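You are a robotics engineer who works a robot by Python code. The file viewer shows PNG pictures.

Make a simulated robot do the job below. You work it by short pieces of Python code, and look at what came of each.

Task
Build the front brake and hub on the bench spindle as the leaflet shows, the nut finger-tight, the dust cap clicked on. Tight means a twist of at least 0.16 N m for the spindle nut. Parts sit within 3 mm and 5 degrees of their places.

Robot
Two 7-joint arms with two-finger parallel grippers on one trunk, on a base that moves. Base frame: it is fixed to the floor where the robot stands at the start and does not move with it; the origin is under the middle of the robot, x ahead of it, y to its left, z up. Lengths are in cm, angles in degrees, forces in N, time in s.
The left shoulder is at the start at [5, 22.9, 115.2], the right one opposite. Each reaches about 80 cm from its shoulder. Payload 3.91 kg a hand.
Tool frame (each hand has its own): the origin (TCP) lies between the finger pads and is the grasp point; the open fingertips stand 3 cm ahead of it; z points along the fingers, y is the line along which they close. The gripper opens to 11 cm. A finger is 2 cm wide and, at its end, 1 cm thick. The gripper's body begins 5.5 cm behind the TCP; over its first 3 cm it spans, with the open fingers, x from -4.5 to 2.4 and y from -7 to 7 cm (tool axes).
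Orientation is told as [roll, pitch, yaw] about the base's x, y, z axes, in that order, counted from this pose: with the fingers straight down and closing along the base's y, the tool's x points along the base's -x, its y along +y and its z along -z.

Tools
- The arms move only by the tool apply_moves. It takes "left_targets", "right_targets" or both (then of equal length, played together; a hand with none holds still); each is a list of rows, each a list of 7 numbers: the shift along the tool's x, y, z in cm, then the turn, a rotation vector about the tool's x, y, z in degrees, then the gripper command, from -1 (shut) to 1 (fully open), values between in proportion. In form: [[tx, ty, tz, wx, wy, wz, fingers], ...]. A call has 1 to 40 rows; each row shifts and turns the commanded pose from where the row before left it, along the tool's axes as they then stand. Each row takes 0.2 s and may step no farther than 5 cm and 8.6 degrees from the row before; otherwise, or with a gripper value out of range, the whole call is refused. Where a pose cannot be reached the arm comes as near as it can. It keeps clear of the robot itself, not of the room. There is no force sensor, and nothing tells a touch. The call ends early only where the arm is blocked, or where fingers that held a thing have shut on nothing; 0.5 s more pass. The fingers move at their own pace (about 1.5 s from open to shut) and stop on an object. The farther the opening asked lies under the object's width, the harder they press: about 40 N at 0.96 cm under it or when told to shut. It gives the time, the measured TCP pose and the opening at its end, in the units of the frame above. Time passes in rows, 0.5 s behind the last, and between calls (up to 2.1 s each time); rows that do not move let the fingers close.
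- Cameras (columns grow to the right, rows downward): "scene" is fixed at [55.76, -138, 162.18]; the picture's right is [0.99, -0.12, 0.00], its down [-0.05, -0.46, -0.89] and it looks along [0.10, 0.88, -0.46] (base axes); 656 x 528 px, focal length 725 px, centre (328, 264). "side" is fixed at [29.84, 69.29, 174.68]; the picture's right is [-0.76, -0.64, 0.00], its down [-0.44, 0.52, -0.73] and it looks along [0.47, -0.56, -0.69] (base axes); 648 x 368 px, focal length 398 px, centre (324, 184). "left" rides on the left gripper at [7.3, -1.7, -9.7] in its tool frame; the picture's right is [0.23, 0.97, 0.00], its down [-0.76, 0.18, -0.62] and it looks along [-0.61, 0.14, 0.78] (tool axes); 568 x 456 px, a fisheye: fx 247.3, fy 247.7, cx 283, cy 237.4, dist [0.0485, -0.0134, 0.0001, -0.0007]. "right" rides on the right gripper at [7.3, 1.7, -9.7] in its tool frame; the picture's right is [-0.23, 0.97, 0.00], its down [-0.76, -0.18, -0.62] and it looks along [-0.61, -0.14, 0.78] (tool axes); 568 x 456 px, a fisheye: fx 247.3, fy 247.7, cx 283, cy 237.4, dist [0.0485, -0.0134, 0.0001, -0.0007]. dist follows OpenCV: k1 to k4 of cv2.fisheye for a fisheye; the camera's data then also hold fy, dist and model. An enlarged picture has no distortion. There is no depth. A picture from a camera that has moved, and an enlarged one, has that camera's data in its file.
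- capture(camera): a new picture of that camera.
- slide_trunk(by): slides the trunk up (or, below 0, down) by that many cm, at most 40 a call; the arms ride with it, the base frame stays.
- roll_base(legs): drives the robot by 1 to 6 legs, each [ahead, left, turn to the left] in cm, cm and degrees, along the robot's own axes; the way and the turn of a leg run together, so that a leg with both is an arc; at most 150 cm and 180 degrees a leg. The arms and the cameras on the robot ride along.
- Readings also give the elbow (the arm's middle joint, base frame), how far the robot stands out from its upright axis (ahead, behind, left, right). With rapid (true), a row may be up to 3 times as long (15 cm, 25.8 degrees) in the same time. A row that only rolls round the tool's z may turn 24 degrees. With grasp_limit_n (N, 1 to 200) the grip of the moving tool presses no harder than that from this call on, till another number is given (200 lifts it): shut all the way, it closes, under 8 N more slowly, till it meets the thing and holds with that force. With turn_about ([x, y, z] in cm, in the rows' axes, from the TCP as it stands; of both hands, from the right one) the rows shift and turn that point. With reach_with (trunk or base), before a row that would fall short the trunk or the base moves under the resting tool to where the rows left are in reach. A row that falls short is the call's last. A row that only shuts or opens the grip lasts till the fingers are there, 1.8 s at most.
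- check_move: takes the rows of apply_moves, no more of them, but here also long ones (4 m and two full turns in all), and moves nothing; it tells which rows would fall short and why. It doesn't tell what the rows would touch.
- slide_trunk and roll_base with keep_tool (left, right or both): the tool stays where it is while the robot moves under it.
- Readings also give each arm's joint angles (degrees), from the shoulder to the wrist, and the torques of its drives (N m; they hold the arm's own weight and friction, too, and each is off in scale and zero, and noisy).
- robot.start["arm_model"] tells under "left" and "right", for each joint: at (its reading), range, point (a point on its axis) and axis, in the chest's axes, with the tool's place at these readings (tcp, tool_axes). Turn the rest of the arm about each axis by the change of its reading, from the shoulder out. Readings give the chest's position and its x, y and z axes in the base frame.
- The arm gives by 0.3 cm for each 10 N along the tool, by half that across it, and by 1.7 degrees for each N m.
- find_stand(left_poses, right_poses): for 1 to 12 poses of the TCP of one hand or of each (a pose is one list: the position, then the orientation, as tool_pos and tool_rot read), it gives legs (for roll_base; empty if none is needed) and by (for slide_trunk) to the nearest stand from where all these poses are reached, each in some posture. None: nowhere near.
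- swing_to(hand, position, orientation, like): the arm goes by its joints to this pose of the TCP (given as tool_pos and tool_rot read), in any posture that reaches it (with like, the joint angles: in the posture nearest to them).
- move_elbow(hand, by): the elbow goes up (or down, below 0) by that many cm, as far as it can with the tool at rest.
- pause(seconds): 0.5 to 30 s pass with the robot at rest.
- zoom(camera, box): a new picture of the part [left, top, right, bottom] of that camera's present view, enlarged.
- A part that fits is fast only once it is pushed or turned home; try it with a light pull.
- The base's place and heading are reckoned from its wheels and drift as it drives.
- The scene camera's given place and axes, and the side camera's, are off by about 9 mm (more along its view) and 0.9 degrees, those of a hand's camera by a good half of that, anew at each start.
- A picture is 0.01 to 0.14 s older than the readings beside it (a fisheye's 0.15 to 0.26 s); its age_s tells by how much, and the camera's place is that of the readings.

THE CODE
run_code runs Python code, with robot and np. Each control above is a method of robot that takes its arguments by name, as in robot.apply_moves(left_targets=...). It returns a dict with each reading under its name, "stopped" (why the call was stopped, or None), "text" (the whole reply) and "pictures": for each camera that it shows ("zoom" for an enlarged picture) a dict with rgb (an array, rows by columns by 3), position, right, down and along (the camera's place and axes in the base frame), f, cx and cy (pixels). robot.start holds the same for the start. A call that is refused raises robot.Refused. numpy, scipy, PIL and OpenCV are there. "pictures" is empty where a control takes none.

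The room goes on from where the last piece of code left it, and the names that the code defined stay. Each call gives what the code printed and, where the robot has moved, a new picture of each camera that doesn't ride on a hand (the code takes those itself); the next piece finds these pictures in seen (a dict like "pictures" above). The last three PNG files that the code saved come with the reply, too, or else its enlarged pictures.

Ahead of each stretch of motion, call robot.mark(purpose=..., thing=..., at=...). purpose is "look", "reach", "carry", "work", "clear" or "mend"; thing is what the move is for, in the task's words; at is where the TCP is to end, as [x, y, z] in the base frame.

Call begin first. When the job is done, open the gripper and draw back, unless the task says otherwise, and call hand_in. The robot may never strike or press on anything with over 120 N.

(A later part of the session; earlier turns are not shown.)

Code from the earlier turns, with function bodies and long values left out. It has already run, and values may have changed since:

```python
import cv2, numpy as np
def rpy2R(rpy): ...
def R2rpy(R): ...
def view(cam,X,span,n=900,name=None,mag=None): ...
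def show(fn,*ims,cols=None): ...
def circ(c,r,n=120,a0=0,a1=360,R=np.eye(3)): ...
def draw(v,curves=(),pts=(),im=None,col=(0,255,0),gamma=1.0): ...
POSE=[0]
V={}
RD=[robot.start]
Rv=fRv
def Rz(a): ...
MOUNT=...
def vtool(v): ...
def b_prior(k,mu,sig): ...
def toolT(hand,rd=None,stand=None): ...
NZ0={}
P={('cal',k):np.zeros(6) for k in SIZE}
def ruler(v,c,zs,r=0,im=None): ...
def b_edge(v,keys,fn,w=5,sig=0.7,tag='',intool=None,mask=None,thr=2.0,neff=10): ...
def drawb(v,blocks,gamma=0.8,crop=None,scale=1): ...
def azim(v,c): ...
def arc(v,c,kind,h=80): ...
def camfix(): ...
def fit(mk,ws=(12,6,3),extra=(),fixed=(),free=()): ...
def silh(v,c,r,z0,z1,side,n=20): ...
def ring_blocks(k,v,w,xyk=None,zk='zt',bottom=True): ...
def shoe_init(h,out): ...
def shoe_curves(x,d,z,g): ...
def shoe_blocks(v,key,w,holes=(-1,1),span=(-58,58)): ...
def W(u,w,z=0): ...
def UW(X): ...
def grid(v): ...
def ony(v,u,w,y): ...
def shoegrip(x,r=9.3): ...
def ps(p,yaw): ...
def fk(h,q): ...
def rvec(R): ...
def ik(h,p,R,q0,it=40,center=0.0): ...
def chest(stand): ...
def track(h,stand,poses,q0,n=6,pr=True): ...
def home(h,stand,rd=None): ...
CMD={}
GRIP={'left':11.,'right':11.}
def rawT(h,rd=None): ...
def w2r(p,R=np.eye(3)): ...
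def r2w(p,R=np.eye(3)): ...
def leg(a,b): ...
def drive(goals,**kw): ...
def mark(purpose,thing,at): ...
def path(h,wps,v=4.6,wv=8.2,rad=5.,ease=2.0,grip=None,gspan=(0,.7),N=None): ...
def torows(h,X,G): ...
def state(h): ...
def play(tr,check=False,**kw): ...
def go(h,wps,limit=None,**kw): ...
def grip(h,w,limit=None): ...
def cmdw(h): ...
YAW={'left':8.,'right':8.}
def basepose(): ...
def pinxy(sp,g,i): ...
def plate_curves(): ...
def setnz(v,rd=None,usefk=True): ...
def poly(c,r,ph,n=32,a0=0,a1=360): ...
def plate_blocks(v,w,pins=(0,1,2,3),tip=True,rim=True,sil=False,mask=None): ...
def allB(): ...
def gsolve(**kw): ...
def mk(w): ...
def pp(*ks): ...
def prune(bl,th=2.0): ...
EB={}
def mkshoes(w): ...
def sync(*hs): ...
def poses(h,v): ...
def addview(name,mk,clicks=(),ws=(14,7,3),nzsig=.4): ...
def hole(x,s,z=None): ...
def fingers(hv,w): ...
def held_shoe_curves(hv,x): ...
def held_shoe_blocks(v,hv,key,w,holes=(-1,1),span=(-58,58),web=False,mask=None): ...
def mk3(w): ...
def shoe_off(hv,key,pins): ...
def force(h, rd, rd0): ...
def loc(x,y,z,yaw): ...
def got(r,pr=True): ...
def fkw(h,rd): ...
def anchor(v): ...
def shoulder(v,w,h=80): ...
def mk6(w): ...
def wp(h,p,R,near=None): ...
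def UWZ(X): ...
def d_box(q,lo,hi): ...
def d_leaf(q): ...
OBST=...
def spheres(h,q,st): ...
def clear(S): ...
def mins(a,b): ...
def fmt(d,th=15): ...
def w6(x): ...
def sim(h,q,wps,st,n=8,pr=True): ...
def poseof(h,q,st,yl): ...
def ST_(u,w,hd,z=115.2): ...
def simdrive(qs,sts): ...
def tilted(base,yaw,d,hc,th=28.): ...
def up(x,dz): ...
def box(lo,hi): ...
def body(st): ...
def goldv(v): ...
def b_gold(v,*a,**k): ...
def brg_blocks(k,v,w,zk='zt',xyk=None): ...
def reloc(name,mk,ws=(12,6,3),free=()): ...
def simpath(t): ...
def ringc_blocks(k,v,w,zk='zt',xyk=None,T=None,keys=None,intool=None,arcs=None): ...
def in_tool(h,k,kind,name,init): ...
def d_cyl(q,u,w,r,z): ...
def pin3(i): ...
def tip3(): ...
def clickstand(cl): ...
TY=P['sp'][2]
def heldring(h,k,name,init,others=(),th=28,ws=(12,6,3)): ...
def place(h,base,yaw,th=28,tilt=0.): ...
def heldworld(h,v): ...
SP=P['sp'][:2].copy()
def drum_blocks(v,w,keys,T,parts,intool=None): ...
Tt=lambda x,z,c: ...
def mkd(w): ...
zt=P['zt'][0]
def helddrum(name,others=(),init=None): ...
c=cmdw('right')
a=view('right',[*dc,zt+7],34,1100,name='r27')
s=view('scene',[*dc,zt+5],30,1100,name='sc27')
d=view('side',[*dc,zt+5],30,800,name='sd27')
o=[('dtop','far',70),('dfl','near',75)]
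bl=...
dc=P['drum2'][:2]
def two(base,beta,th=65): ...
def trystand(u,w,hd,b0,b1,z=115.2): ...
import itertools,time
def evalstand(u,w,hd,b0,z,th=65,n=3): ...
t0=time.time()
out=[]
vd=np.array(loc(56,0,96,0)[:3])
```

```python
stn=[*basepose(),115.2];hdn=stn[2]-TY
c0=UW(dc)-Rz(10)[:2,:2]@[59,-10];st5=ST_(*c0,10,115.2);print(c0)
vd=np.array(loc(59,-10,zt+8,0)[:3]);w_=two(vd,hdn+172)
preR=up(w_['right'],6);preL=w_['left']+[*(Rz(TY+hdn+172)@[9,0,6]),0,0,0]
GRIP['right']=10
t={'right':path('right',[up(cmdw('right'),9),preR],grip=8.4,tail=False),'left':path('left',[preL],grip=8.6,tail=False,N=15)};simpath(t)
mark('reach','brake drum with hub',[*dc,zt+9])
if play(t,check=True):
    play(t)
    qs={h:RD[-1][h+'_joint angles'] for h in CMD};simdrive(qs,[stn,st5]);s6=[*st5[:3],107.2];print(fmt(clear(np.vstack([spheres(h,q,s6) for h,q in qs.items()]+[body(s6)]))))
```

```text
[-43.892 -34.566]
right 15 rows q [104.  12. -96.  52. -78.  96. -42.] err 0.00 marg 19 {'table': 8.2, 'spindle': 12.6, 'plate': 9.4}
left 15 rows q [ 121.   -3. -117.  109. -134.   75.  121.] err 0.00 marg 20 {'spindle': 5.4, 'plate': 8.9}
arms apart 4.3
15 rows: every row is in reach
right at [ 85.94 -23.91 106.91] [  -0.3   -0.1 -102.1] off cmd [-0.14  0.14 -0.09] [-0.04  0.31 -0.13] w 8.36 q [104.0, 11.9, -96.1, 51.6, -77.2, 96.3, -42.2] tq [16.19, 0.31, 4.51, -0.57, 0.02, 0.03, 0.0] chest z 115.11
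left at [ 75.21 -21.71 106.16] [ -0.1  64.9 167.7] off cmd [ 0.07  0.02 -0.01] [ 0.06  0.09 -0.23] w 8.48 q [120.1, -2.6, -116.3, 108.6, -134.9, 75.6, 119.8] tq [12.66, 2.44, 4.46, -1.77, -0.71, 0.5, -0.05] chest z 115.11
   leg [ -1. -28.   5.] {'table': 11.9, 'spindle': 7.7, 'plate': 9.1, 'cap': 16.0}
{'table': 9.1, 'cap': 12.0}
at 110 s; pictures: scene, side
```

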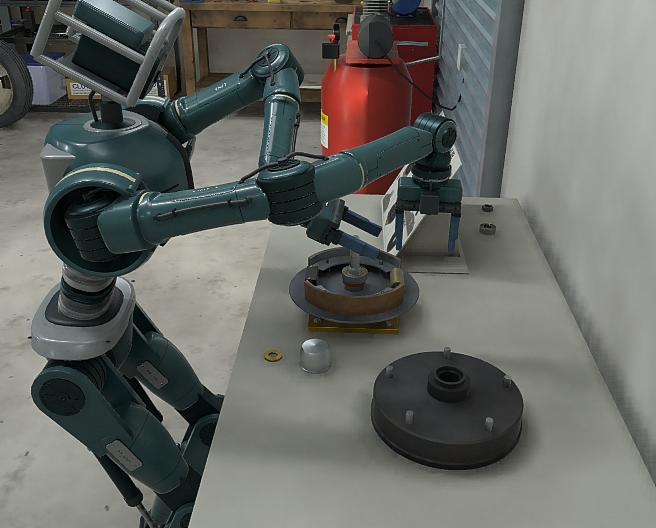

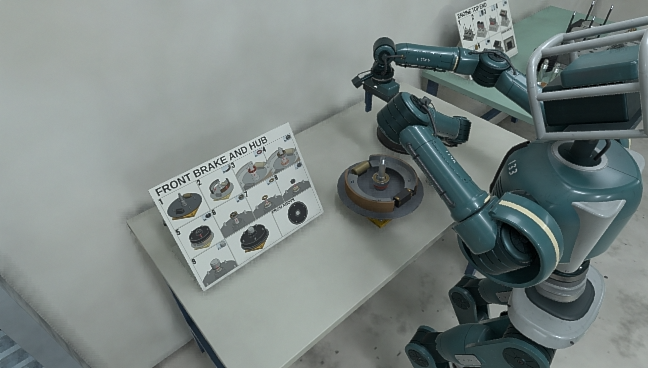

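```python
r=drive([st5[:3]]);print(RD[-1]['time'],basepose(),UW(basepose()))
assert not r['stopped']
r=got(robot.slide_trunk(by=-8));sync();print(RD[-1]['time'],RD[-1]['chest position'],RD[-1]['trunk travel left (down, up)']);state('left');state('right')
a=view('right',[*dc,zt+7],34,900,name='r28');b=view('left',[*dc,zt+7],34,900,name='l28');setnz(a);setnz(b)
def drum_curves(x,z): return [Tt(x,[z],circ([0,0,h],r)) for r,h in((12.02,5.2),(2.21,9),(1.7,8.19))]+[Tt(x,[z],circ(Rz(72*i)@[10.25,0,7.07],.54)) for i in range(5)]
show('a.png',draw(a,drum_curves(P['drum2'],zt),gamma=.7),draw(b,drum_curves(P['drum2'],zt),gamma=.7))
```

```text
legs [[ -0.8 -28.3   5.1]]
112.9 [ 26.513 -38.812   0.942] [-43.719 -35.12 ]
114.4 [25.32, -38.48, 107.23] [-29.2, 21.1]
left at [ 74.63 -46.46  98.22] [ -0.1  64.8 172.6] off cmd [ 0.06 -0.06 -0.05] [-0.01  0.01  0.02] w 8.48 q [120.0, -2.5, -116.2, 108.7, -134.9, 75.6, 119.7] tq [12.55, 1.59, 4.33, -1.87, -0.75, 0.64, 0.04] chest z 107.23
right at [ 85.7  -47.73  99.03] [ -0.2  -0.1 -97.2] off cmd [ 0.03 -0.05 -0.03] [ 0.01 -0.01  0.05] w 8.36 q [103.9, 11.8, -95.9, 51.3, -77.4, 96.4, -42.3] tq [15.46, 0.34, 4.27, -0.41, -0.1, -0.01, 0.02] chest z 107.23
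at 114 s; pictures: scene, side, a.png
```

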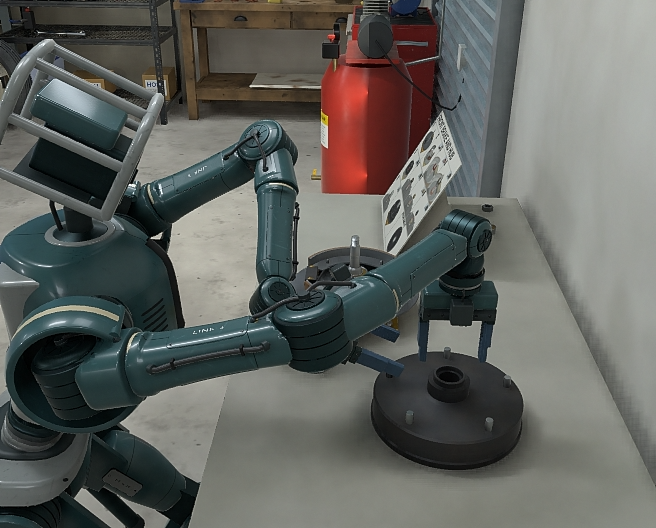

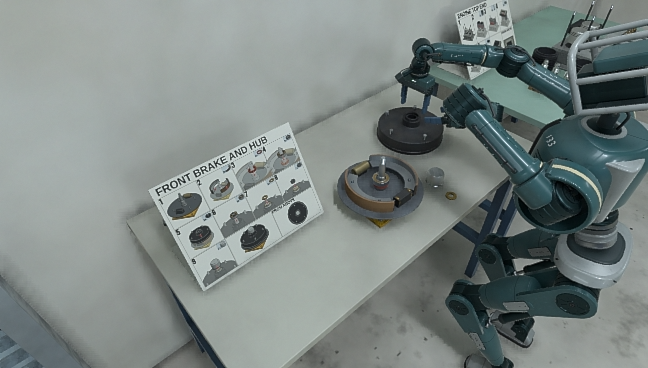

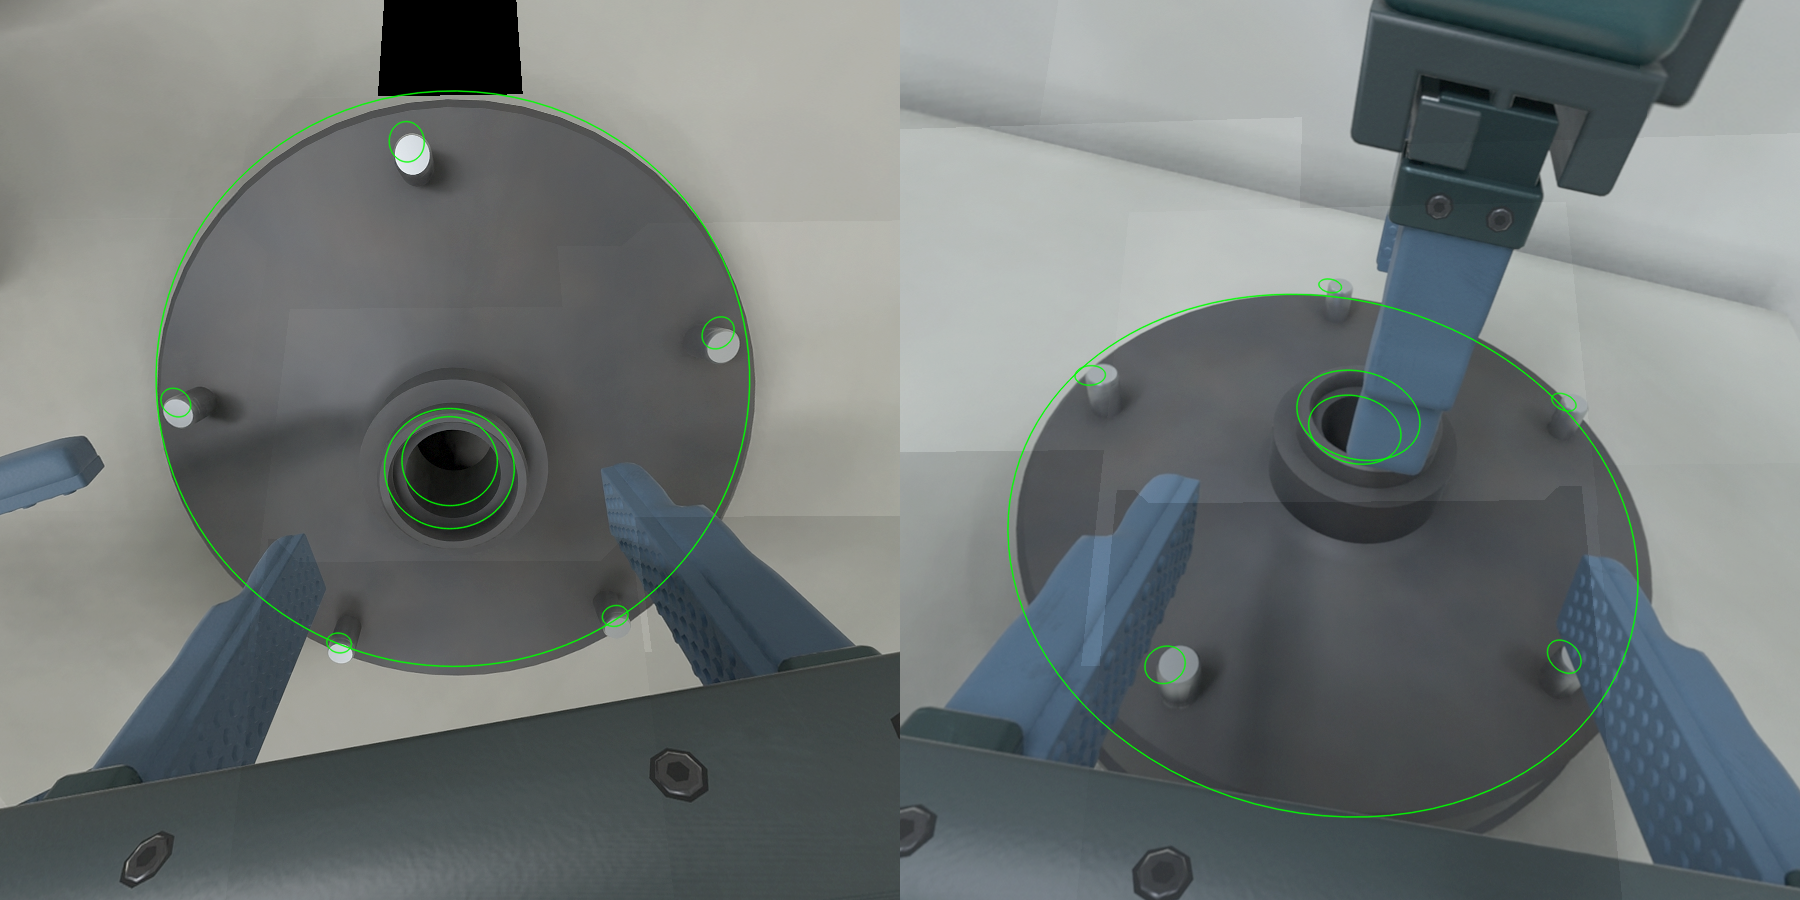

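```python
a=V['r28'];b=V['l28'];stud=lambda i,x=None,z=None:Tt(P['drum2'],[zt],(Rz(72*i)@[10.25,0,7.07])[None])[0]
clickstand([(a,stud(1),(412,155)),(a,stud(0),(722,345)),(a,stud(2),(178,413)),(a,stud(3),(340,653))])
reloc('s28',lambda w:drum_blocks(a,w,['drum2','zt'],Tt,[0,1,2,3,('dbore','far',110)])+drum_blocks(b,w,['drum2','zt'],Tt,[1,2,('dtop','far',70)]),ws=(6,3));EB.pop('s28')
GB={'rail':([-2.4,-5.8,-7.4],[2.4,5.8,-5.5]),'house':([-2.3,-5.6,-10.2],[2.3,5.6,-7.4]),'box':([-4.5,-2,-10],[-2.4,2,-6.2]),'ring':([-3.4,-3.4,-14],[3.4,3.4,-10.3])}
def boxlines(lo,hi,p,R):
    c=np.array([[x,y,z] for x in(lo[0],hi[0]) for y in(lo[1],hi[1]) for z in(lo[2],hi[2])])@R.T+p
    return [c[[i,j]] for i in range(8) for j in range(i+1,8) if bin(i^j).count('1')==1]
ims=[]
for cam,hv in(('scene',a),('side',a),('side',b)):
    p,R=vtool(hv);s=view(cam,p+R@[2,0,-7],26,600,mag=8)
    ims.append(draw(s,sum([boxlines(*x,p,R) for x in GB.values()],[]),[p+R@MOUNT[hv['cam']][0]],gamma=.7))
show('a.png',*ims)
BETA=183;w_=two([*dc,zt],BETA,66)
r=go('right',[up(w_['right'],3.5),w_['right']],v=2.2,rad=1);rdR=RD[-1]
r=grip('right',0,limit=100)
```

```text
[0.425 1.166 1.399]
stand [0.381 1.147 1.4  ] edges [10, 24, 6, 6, 27, 22, 24, 46]
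7 rows: every row is in reach
right at [ 85.54 -46.94  92.8 ] [ -0.1  -0.1 -95.7] off cmd [-0.07  0.1  -0.2 ] [-0.09  0.11  0.14] w 8.36 q [98.5, 13.4, -97.5, 55.9, -80.0, 90.2, -41.1] tq [15.75, -0.83, 4.96, -0.59, -0.06, 0.05, -0.05] chest z 107.23
right at [ 85.76 -46.99  92.78] [  0.   -0.1 -95.9] off cmd [ 0.14  0.05 -0.22] [-0.1   0.01 -0.06] w 6.71 q [98.5, 13.4, -97.6, 55.8, -80.1, 90.1, -41.1] tq [15.32, -1.08, 4.84, 0.08, 0.41, 0.55, -0.05] chest z 107.23
at 117 s; pictures: scene, side, a.png
```

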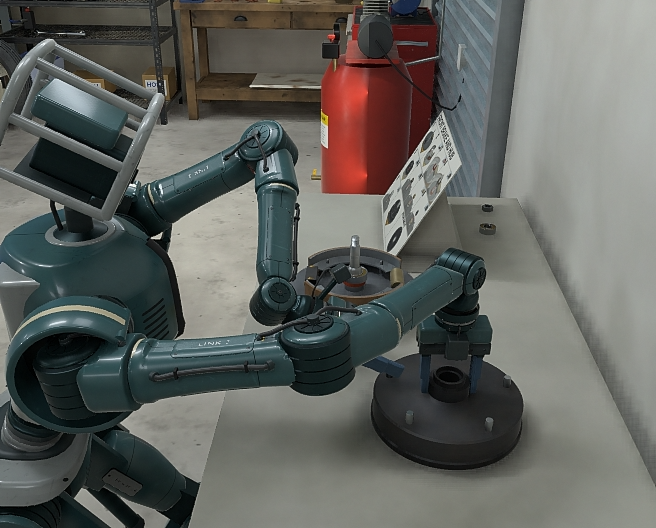

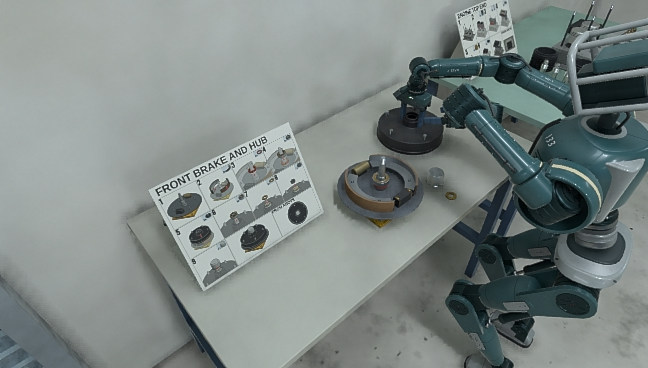

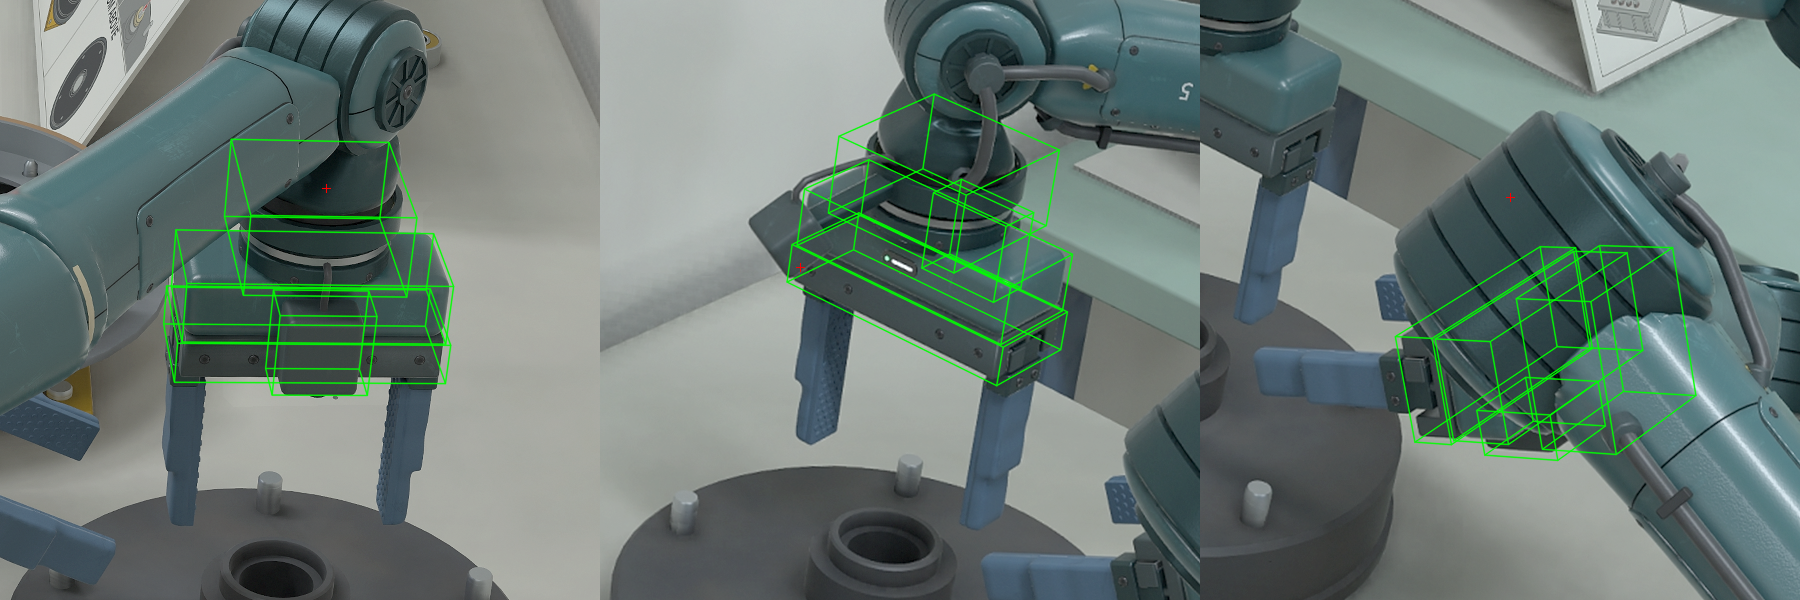

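```python
def gboxes(h,w):
    g=dict(GB);g['cam']=([6.5,MOUNT[h][0][1]-1.6,-13],[10.3,MOUNT[h][0][1]+1.6,-8.8])
    for s in(-1,1):
        for n_,t_,z0,z1,x in(('tip',1.15,.2,3,1),('f',1.6,-4.5,.2,1.05),('car',1.8,-7,-4.5,1.3)):
            ys=sorted([s*w/2,s*(w/2+t_)]);g[n_+str(s)]=([-x,ys[0],z0],[x,ys[1],z1])
    return g
def gpts(h,x,w):
    R=rpy2R([x[4],x[5],x[3]]);o={}
    for k,(lo,hi) in gboxes(h,w).items(): o[k]=np.stack(np.meshgrid(*[np.linspace(a,b,int((b-a)/.4)+2) for a,b in zip(lo,hi)]),-1).reshape(-1,3)@R.T+x[:3]
    return o
def gap(xl,wl,xr,wr,base,dyaw):
    Rr=rpy2R([xr[4],xr[5],xr[3]]);res=[]
    for k,pts in gpts('left',xl,wl).items():
        for k2,(lo,hi) in gboxes('right',wr).items(): res.append((d_box((pts-xr[:3])@Rr,lo,hi).min(),k,k2))
        q=pts-base
        if not k.startswith('tip'): res.append(((q[:,2]-(5.8-.07*(np.hypot(q[:,0],q[:,1])-3.4))).min(),k,'top'))
        for i in range(5):
            s=Rz(dyaw+72*i)@[10.25,0,0];res.append((np.hypot(np.maximum(np.hypot(q[:,0]-s[0],q[:,1]-s[1])-.6,0),np.maximum(q[:,2]-7.1,0)).min(),k,'stud'))
    return [(round(float(d),2),a,b) for d,a,b in sorted(res)[:4]]
gL=tilted([*dc,zt+5.8],TY+BETA+1,0.0,.2,68)
X,G=path('left',[gL+[*(Rz(TY+BETA)@[3.5,0,1.3]),0,0,0],gL],v=2,rad=2,grip=8.2)
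xr=wp('right',*toolT('right'))
for x in X[:-2]: print(gap(x,8.3,xr,6.7,np.r_[dc,zt],P['drum2'][2]))
simpath({'left':(X,G)});play({'left':(X,G)},check=True)
```

```text
[(2.48, 'tip-1', 'rail'), (2.93, 'tip1', 'rail'), (3.6, 'tip-1', 'car-1'), (3.68, 'tip-1', 'house')]
[(2.37, 'tip-1', 'rail'), (2.72, 'tip1', 'rail'), (3.14, 'tip-1', 'car-1'), (3.41, 'tip-1', 'f-1')]
[(2.85, 'tip-1', 'rail'), (2.99, 'tip-1', 'f-1'), (3.04, 'tip1', 'stud'), (3.06, 'tip1', 'rail')]
[(2.56, 'tip1', 'stud'), (2.62, 'f1', 'stud'), (2.69, 'f-1', 'stud'), (2.74, 'tip-1', 'stud')]
[(1.92, 'f1', 'stud'), (2.23, 'f-1', 'stud'), (2.27, 'tip1', 'stud'), (2.54, 'box', 'top')]
[(1.46, 'rail', 'stud'), (1.61, 'box', 'top'), (1.81, 'f1', 'stud'), (2.02, 'f1', 'top')]
[(0.99, 'rail', 'stud'), (1.09, 'box', 'top'), (1.53, 'f1', 'top'), (1.53, 'f-1', 'top')]
[(0.82, 'rail', 'stud'), (0.88, 'box', 'top'), (1.34, 'f1', 'top'), (1.34, 'f-1', 'top')]
left 10 rows q [ 109.   -8. -125.   89. -145.   67.  120.] err 0.00 marg 15 {'table': 5.8, 'plate': 13.2, 'cap': 10.4}
arms apart -0.0
10 rows: every row is in reach
at 117 s; pictures: scene, side
```

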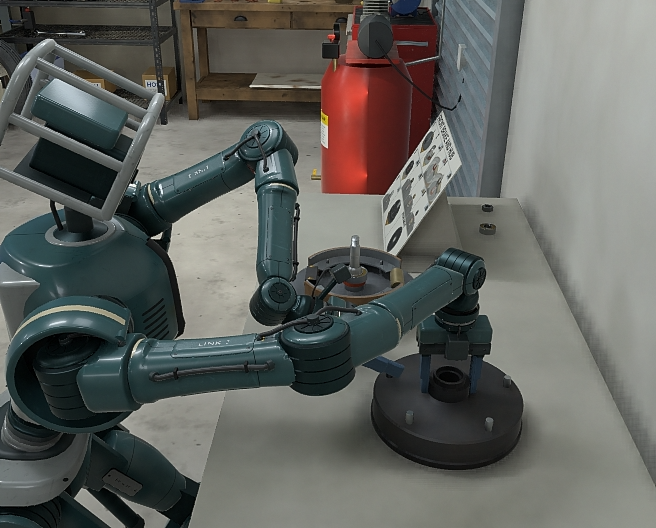

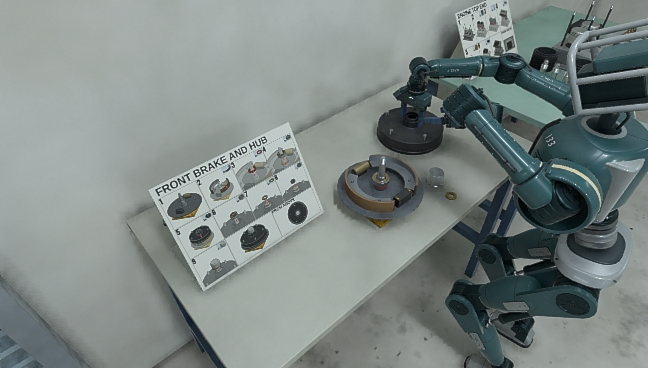

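```python
mark('reach','brake drum with hub',gL)
r=play({'left':(X,G)});state('right');rdL=RD[-1]
a=view('right',[*dc,zt+7],26,900,name='r29');b=view('left',[*dc,zt+7],26,900,name='l29');setnz(a);setnz(b)
show('a.png',draw(a,drum_curves(P['drum2'],zt),gamma=.6),draw(b,drum_curves(P['drum2'],zt),gamma=.6))
show('b.png',draw(view('scene',[*dc,zt+10],30,700),gamma=.7),draw(view('side',[*dc,zt+10],30,700),gamma=.7))
```

```text
left at [ 83.25 -46.83  92.04] [ -0.4  67.9 174.9] off cmd [ 0.03  0.   -0.06] [0.16 0.09 0.11] w 8.2 q [108.5, -7.7, -124.9, 88.8, -144.4, 67.5, 119.7] tq [14.68, 0.79, 4.74, -1.96, -0.63, 0.57, -0.03] chest z 107.09
right at [ 85.76 -46.99  92.78] [  0.   -0.1 -95.9] off cmd [ 0.14  0.05 -0.22] [-0.1   0.01 -0.06] w 6.71 q [98.5, 13.4, -97.5, 55.8, -80.1, 90.1, -41.1] tq [15.31, -0.86, 4.79, 0.31, 0.32, 0.47, -0.02] chest z 107.09
at 119 s; pictures: scene, side, a.png, b.png
```

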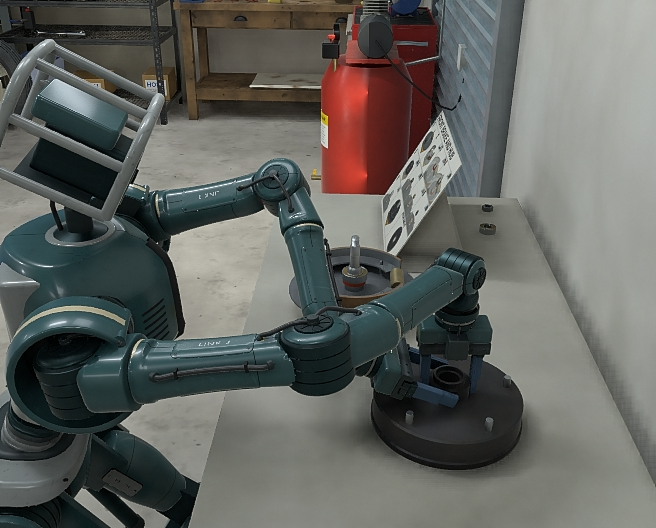

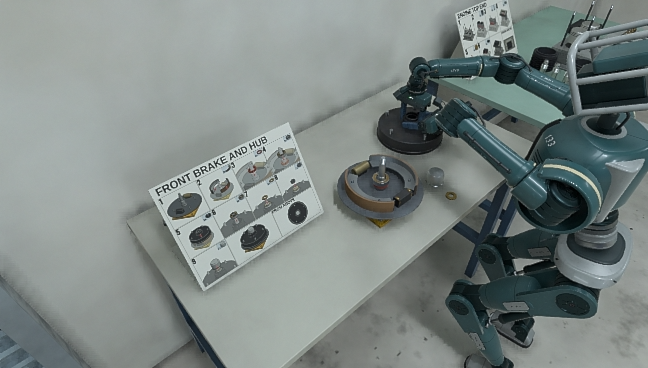

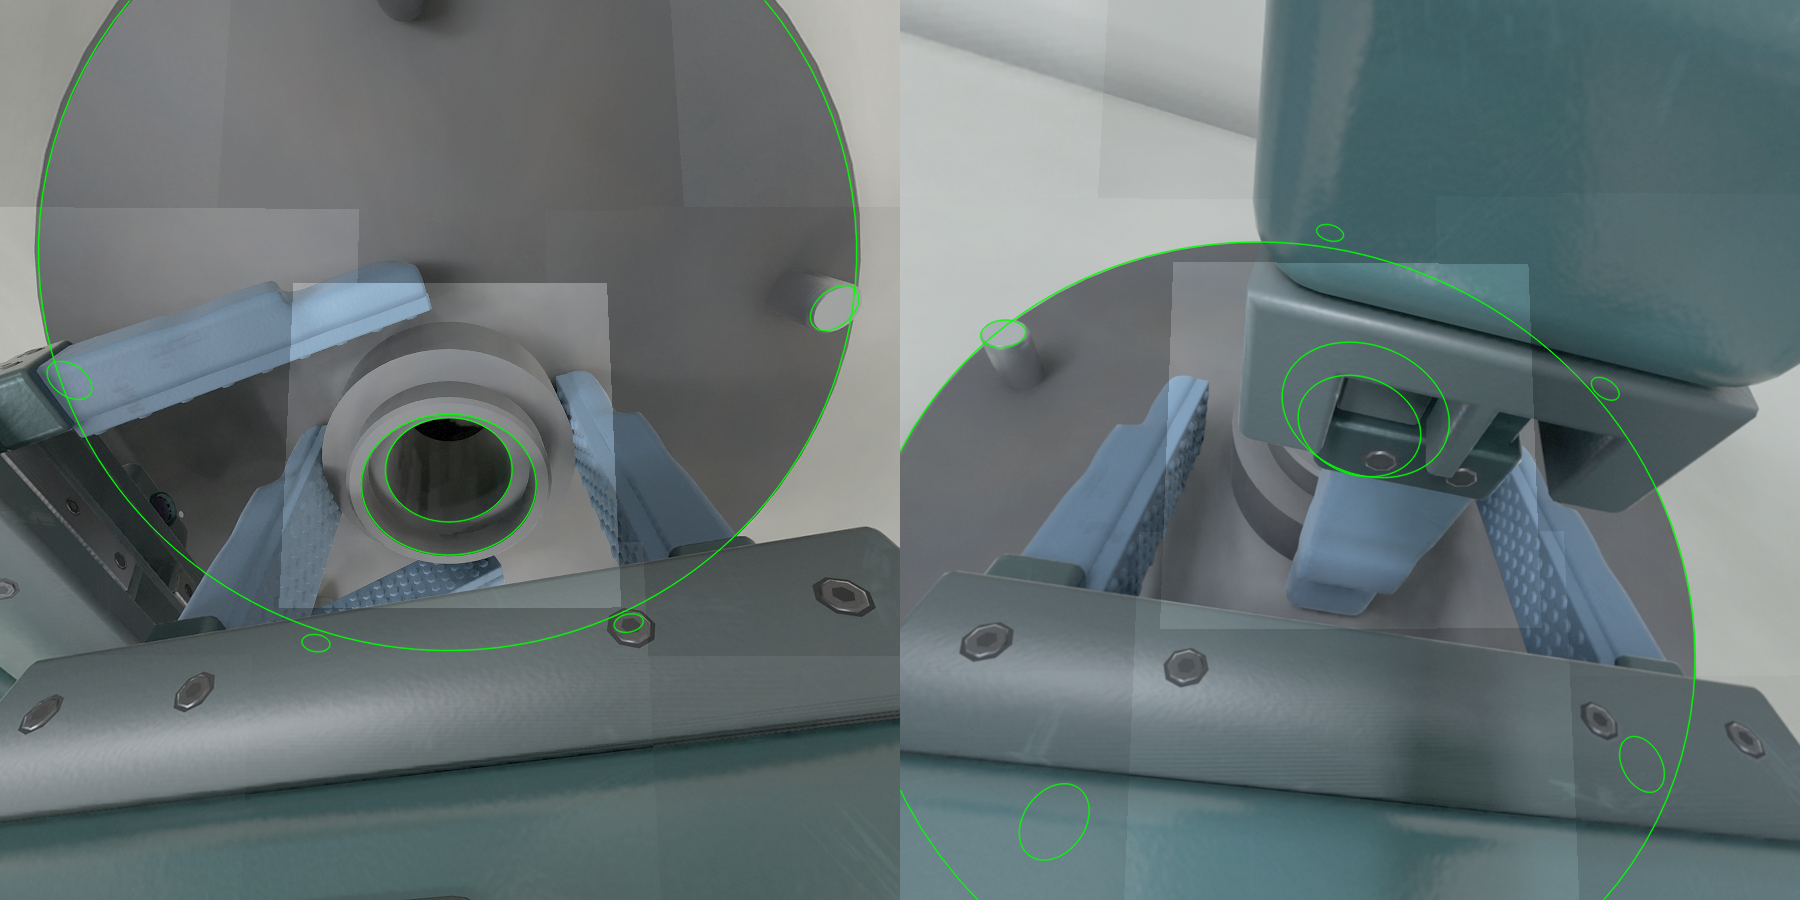

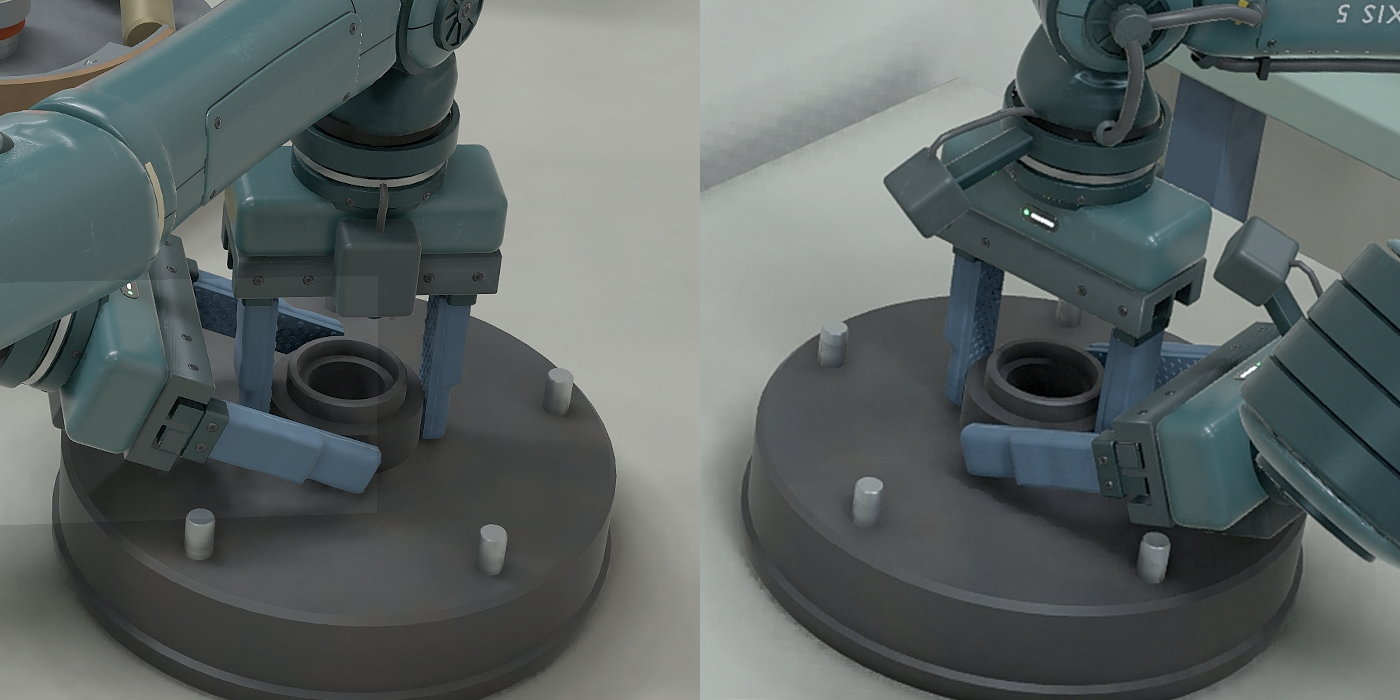

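```python
gL=gL+[*(Rz(TY+BETA)@[-.3,0,0]),0,0,0]
X=np.array([gL,gL]);r=play({'left':(X,np.array([8.0,0]))},grasp_limit_n=100)
CJ=np.array([.1,.1,.08,.1,.45,.6,1.2])
def sag(h,F,at):
    rd=RD[-1];x,R,pts,ax=fk(h,rd[h+'_joint angles']);C=Rz(basepose()[2]);Fl=C.T@np.array(F,float)
    tq=np.cross(ax,x+R@at-pts)@Fl/100;dq=CJ*tq
    return C@(np.cross(ax,x-pts).T@np.radians(dq)),C@(ax.T@dq),tq
def loaded(h,x,F,at):
    dp,dr,tq=sag(h,F,at);print(h,'sag',dp,dr,'tq',tq);return wp(h,x[:3]-dp,Rv(-dr)@rpy2R([x[4],x[5],x[3]]),x[3])
gR=cmdw('right')+[.1,0,-.15,0,0,0]
mark('carry','brake drum with hub',[*SP,98.6])
t={'left':path('left',[loaded('left',gL,[0,0,-14],[0,0,2.3])],v=.4,N=5),'right':path('right',[loaded('right',gR,[0,0,-20],[0,0,2])],v=.4,N=5)}
r=play(t)
print(force('left',RD[-1],rdL),force('right',RD[-1],rdR))
```

```text
left at [ 83.58 -46.89  92.02] [ -0.3  68.1 174.7] off cmd [ 0.07 -0.03 -0.08] [ 0.1  -0.11 -0.18] w 6.67 q [108.2, -7.7, -125.0, 88.1, -145.0, 67.0, 119.6] tq [14.45, 2.56, 3.39, -1.85, -0.33, 0.95, -0.02] chest z 107.09
left sag [-0.561 -0.106 -1.309] [ 0.027  2.15  -0.392] tq [-7.566 -1.424 -3.279  3.2    2.213 -1.371  0.   ]
right sag [-0.325 -0.086 -1.207] [-0.431  1.18   0.083] tq [-10.797  -0.393  -5.062   1.034   0.001   0.002  -0.   ]
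left at [ 84.29 -46.88  92.07] [ -0.1  67.8 174.4] off cmd [ 0.21 -0.12 -1.34] [ 0.09  2.35 -1.06] w 6.67 q [108.4, -7.2, -124.7, 87.6, -145.0, 66.0, 118.7] tq [32.42, 5.5, 10.81, -10.15, -4.59, 3.93, 0.0] chest z 107.2
right at [ 86.37 -46.97  92.98] [  0.    0.4 -95.1] off cmd [ 0.32 -0.01 -1.07] [-0.04  1.14  0.82] w 6.73 q [98.7, 12.9, -97.2, 54.4, -80.1, 90.1, -42.6] tq [28.44, 0.25, 10.73, -1.29, -0.16, 0.27, 0.36] chest z 107.2
[ -0.9  -4.  -32.2] [  0.9   1.1 -23.6]
at 122 s; pictures: scene, side
```

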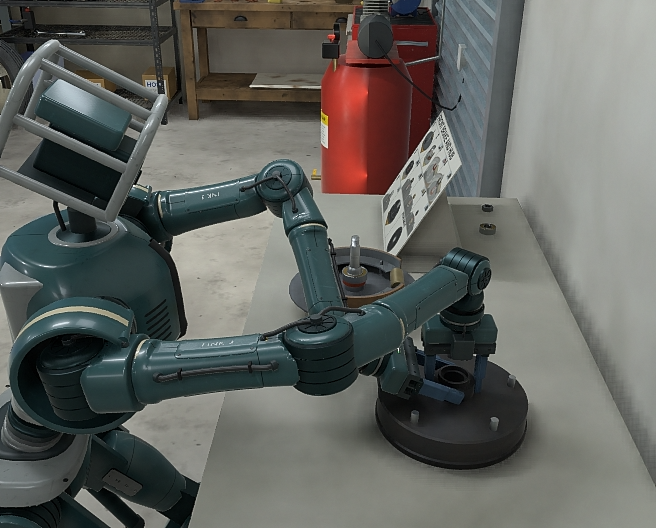

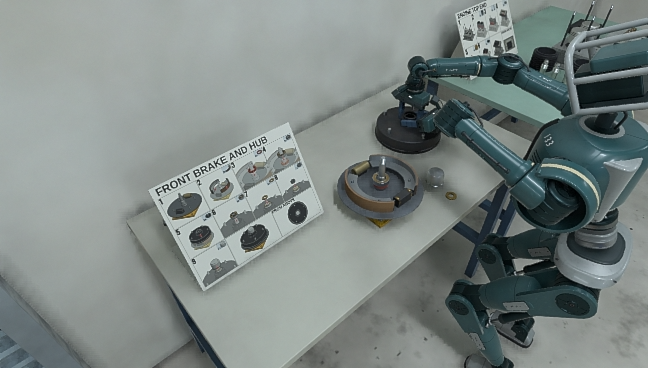

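```python
Tw=lambda x,c:x[:3]+c@(Rv([x[3],x[4],0])@Rz(x[5])).T
DH={}
def drumnow(name,others=('scene','side'),studs=(0,1),show_=True):
    p,R=toolT('right');a=view('right',p+R@[3,2,2],30,1000,name=name);setnz(a);b=view('right',p+R@[0,0,.5],9,700,name=name+'b')
    key=('held',name);init=DH.get('last',np.array([0,0,8.8,0,0,0.]));P[key]=init.copy();Rl=DH['Rl'];T=lambda x,c:x[:3]+c@(Rl@Rv(x[3:])).T
    vs=[a,b]+[view(c,p-[0,0,5],32,1000,name=name+c) for c in others]
    k=('nz','right',POSE[0]);pr=[b_prior(key,init,[.5,.5,.5,2,2,2]),b_prior(k,NZ0[k],[.1]*3+[.07]*3)]
    mk1=lambda w:drum_blocks(a,w,[key],T,list(studs),a)+drum_blocks(b,w,[key],T,[('dbore','far',110),('dlip','far',70)],a)
    mk=lambda w:mk1(w)+sum([drum_blocks(u,w,[key],T,[('dtop','far',75),('dfl','near',75)],a) for u in vs[2:]],[])
    fit(mk1,ws=(24,12,6),fixed=[q for q in P if q!=key],extra=pr[:1])
    bl,sd_=fit(mk,ws=(10,6,3),fixed=[q for q in P if q not in(key,k)],free=[k],extra=pr)
    p,R=vtool(a);x=P[key];Rw=R@Rl@Rv(x[3:]);base=p+R@x[:3];DH['last']=x.copy()
    print(name,'held',x,[int(q[3]['ok'].sum()) for q in bl],'nz',(P[k]-NZ0[k]).round(2));print('  base',(base-[*P['sp'][:2],0]).round(2),'tilt',(Rw[:2,2]*57.3).round(2),'stud yaw',np.degrees(np.arctan2(Rw[1,0],Rw[0,0])).round(1))
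    pl,Rl_=r2w(*fkw('left',RD[-1]));print('  boss centre in left tool',(Rl_.T@(base+Rw@[0,0,6.85]-pl)).round(2))
    if show_: show('a.png',*[drawb(u,bl,scale=.6,gamma=.65) for u in [a]+vs[2:]])
    return base,Rw,vs,bl
DH['Rl']=rpy2R([0,0,TY+BETA-270]).T@Rz(P['drum2'][2])
p,R=vtool(V['r29']);print('at grip',R.T@(np.r_[dc,zt]-p));pl,Rl_=r2w(*fkw('left',RD[-2]));print(Rl_.T@(np.r_[dc,zt+6.85]-pl))
base,Rw,vs,bl=drumnow('r30')
```

```text
at grip [-0.062 -0.008  8.743]
[-0.378  0.032  2.326]
r30 held [-0.073 -0.003  8.717 -0.447  0.093 -0.452] [22, 24, 60, 60, 27, 51, 35, 59] nz [ 0.15 -0.11 -0.18  0.01  0.02  0.  ]
  base [ 11.27 -36.22  84.05] tilt [-0.06  0.03] stud yaw 4.7
  boss centre in left tool [-0.36  0.04  2.73]
at 122 s; pictures: a.png
```

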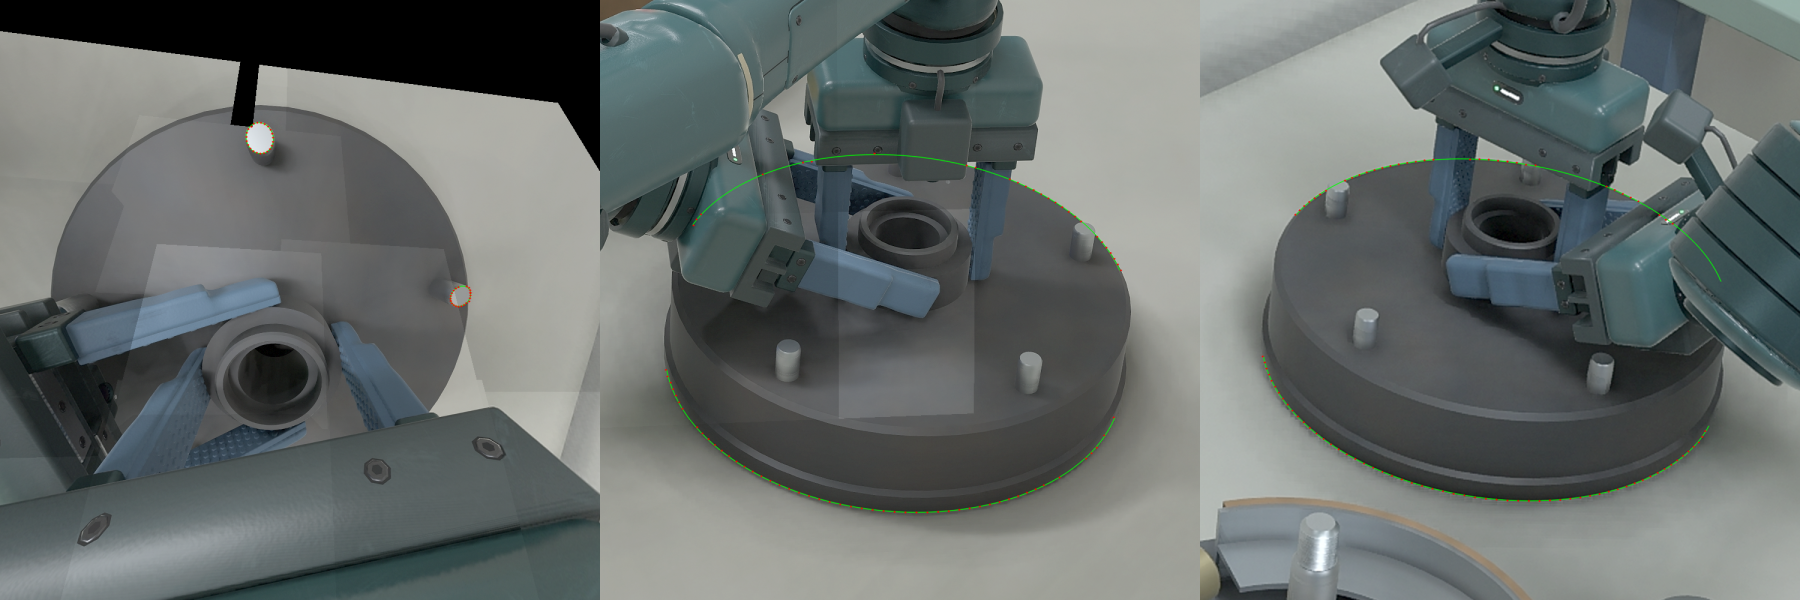

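```python
def leftgrip(name,base,Rw,show_=True):
    b=view('left',base+[0,0,7],30,1000,name=name);setnz(b);T=lambda z,c:base+c@Rw.T
    addview(name,lambda w:drum_blocks(b,w,['zt'],T,[1,('dtop','far',150)]),ws=(16,8,4,3),nzsig=.8);bl=EB.pop(name)
    p,R=vtool(b);print('  boss centre in left tool (seen)',(R.T@(base+Rw@[0,0,6.85]-p)).round(2),'pitch',R2rpy(R).round(1),'stud px',bl[0][3]['e'][bl[0][3]['ok']].mean(0))
    if show_: show('b.png',drawb(b,bl,gamma=.6,scale=.8))
    return b
b=leftgrip('l30',base,Rw)
```

```text
l30 shift [ 0.28 -0.09 -0.09 -0.07 -0.06  0.65] edges [24, 25]
  boss centre in left tool (seen) [-0.39 -0.03  2.29] pitch [  0.1  67.9 175.3] stud px [158.267 390.07 ]
at 122 s; pictures: b.png
```

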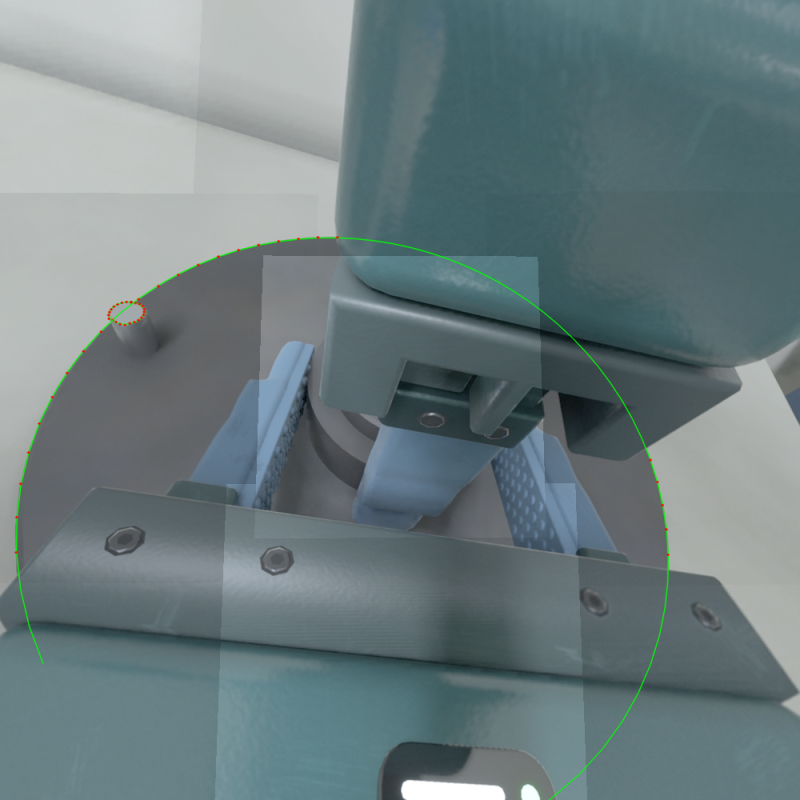

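```python
def both(dl,dr=None,v=.4,N=4,tail=True):
    dr=dl if dr is None else dr;n=max(N,int(np.ceil(max(np.linalg.norm(dl),np.linalg.norm(dr))/v*1.3)));s=np.arange(1,n+1)/n;s=s*s*(3-2*s)*.6+s*.4
    if tail: s=np.r_[s,1,1]
    t={h:(cmdw(h)+np.outer(s,[*d,0,0,0]),np.full(len(s),GRIP[h])) for h,d in(('left',dl),('right',dr))}
    if not play(t,check=True): raise RuntimeError('reach')
    r=play(t);print('F',force('left',RD[-1],rdL),force('right',RD[-1],rdR));return r
r=both([0,0,1.0],[0,0,1.35])
base,Rw,vs,bl=drumnow('r31');b=leftgrip('l31',base,Rw,False)
```

```text
7 rows: every row is in reach
left at [ 84.41 -46.86  93.79] [  0.4  68.7 175.1] off cmd [ 0.33 -0.1  -0.62] [-0.17  1.46 -0.83] w 6.68 q [110.3, -7.0, -124.3, 88.3, -144.1, 66.2, 118.8] tq [30.99, 5.97, 10.46, -9.46, -4.16, 3.71, 0.1] chest z 107.14
right at [ 86.47 -46.99  94.64] [  0.4   0.4 -95.1] off cmd [ 0.42 -0.04 -0.76] [-0.08  0.74  0.82] w 6.7 q [100.1, 12.8, -96.6, 54.0, -79.7, 91.5, -43.0] tq [30.61, 1.27, 12.01, -2.27, 0.01, 0.27, 0.36] chest z 107.14
F [ -0.   -4.6 -29.8] [  1.1   1.7 -28. ]
r31 held [-0.091  0.01   9.145 -0.717  0.071 -0.093] [23, 24, 60, 60, 30, 58, 36, 51] nz [ 0.1  -0.02 -0.09  0.01  0.02 -0.  ]
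  base [ 11.36 -36.2   85.38] tilt [-0.41  0.31] stud yaw 5.2
  boss centre in left tool [-0.54 -0.01  2.74]
l31 shift [ 0.24  0.02  0.03 -0.21 -0.02  0.48] edges [24, 27]
  boss centre in left tool (seen) [-0.72 -0.01  2.4 ] pitch [  1.   68.7 176.3] stud px [167.164 399.861]
at 124 s; pictures: scene, side, a.png
```

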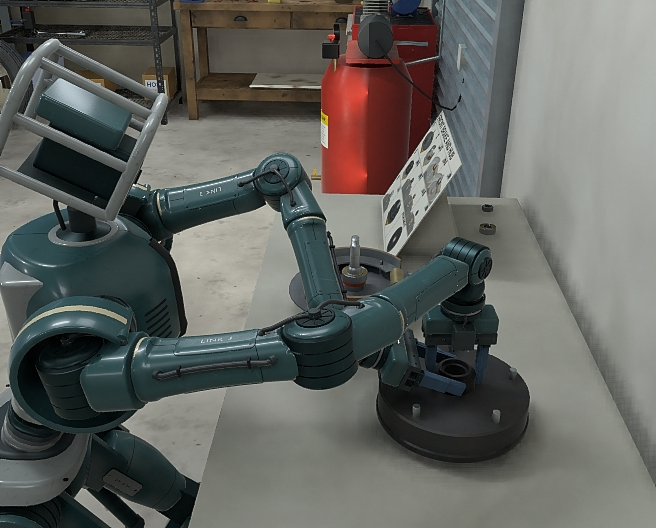

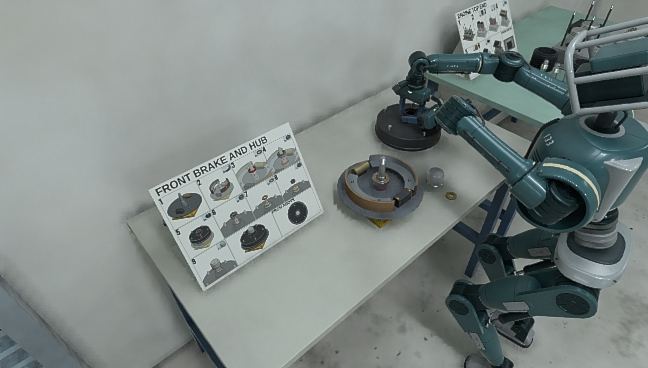

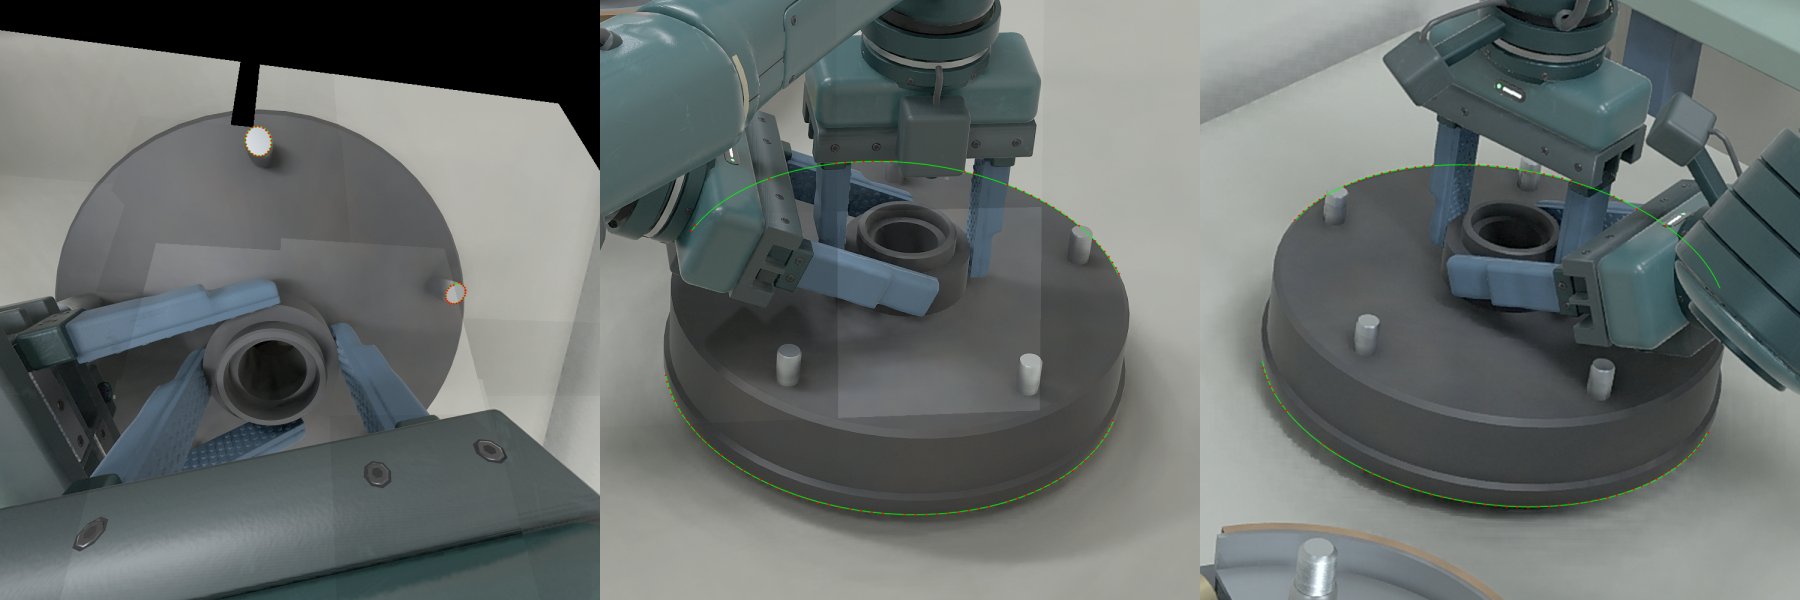

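```python
r=got(robot.pause(seconds=1));state('left');state('right');print('F',force('left',RD[-1],rdL),force('right',RD[-1],rdR),[rd['time'] for rd in RD[-4:]])
base,Rw,vs,bl=drumnow('r32');b=leftgrip('l32',base,Rw,False)
```

```text
left at [ 84.42 -46.85  93.79] [  0.4  68.5 175.2] off cmd [ 0.34 -0.09 -0.62] [-0.15  1.66 -0.73] w 6.68 q [110.3, -7.0, -124.3, 88.3, -144.1, 66.2, 118.8] tq [30.54, 5.75, 10.28, -9.57, -4.23, 3.74, 0.13] chest z 107.14
right at [ 86.48 -46.99  94.63] [  0.4   0.4 -95. ] off cmd [ 0.43 -0.04 -0.77] [-0.08  0.74  0.92] w 6.7 q [100.1, 12.8, -96.6, 54.0, -79.7, 91.4, -43.0] tq [30.69, 1.29, 11.67, -2.25, -0.04, 0.37, 0.41] chest z 107.14
F [ -0.6  -4.3 -29.3] [  1.4   2.1 -28. ] [120.4, 122.1, 123.9, 124.9]
r32 held [-0.097  0.004  9.149 -0.776  0.11  -0.11 ] [22, 24, 59, 60, 30, 59, 38, 50] nz [ 0.06 -0.01 -0.08  0.01  0.03 -0.  ]
  base [ 11.36 -36.19  85.37] tilt [-0.4   0.32] stud yaw 5.2
  boss centre in left tool [-0.55 -0.04  2.68]
l32 shift [ 0.21  0.03  0.05 -0.17 -0.01  0.46] edges [24, 26]
  boss centre in left tool (seen) [-0.74 -0.02  2.41] pitch [  1.   68.6 176.2] stud px [167.47  400.477]
at 125 s; pictures: scene, side, a.png
```

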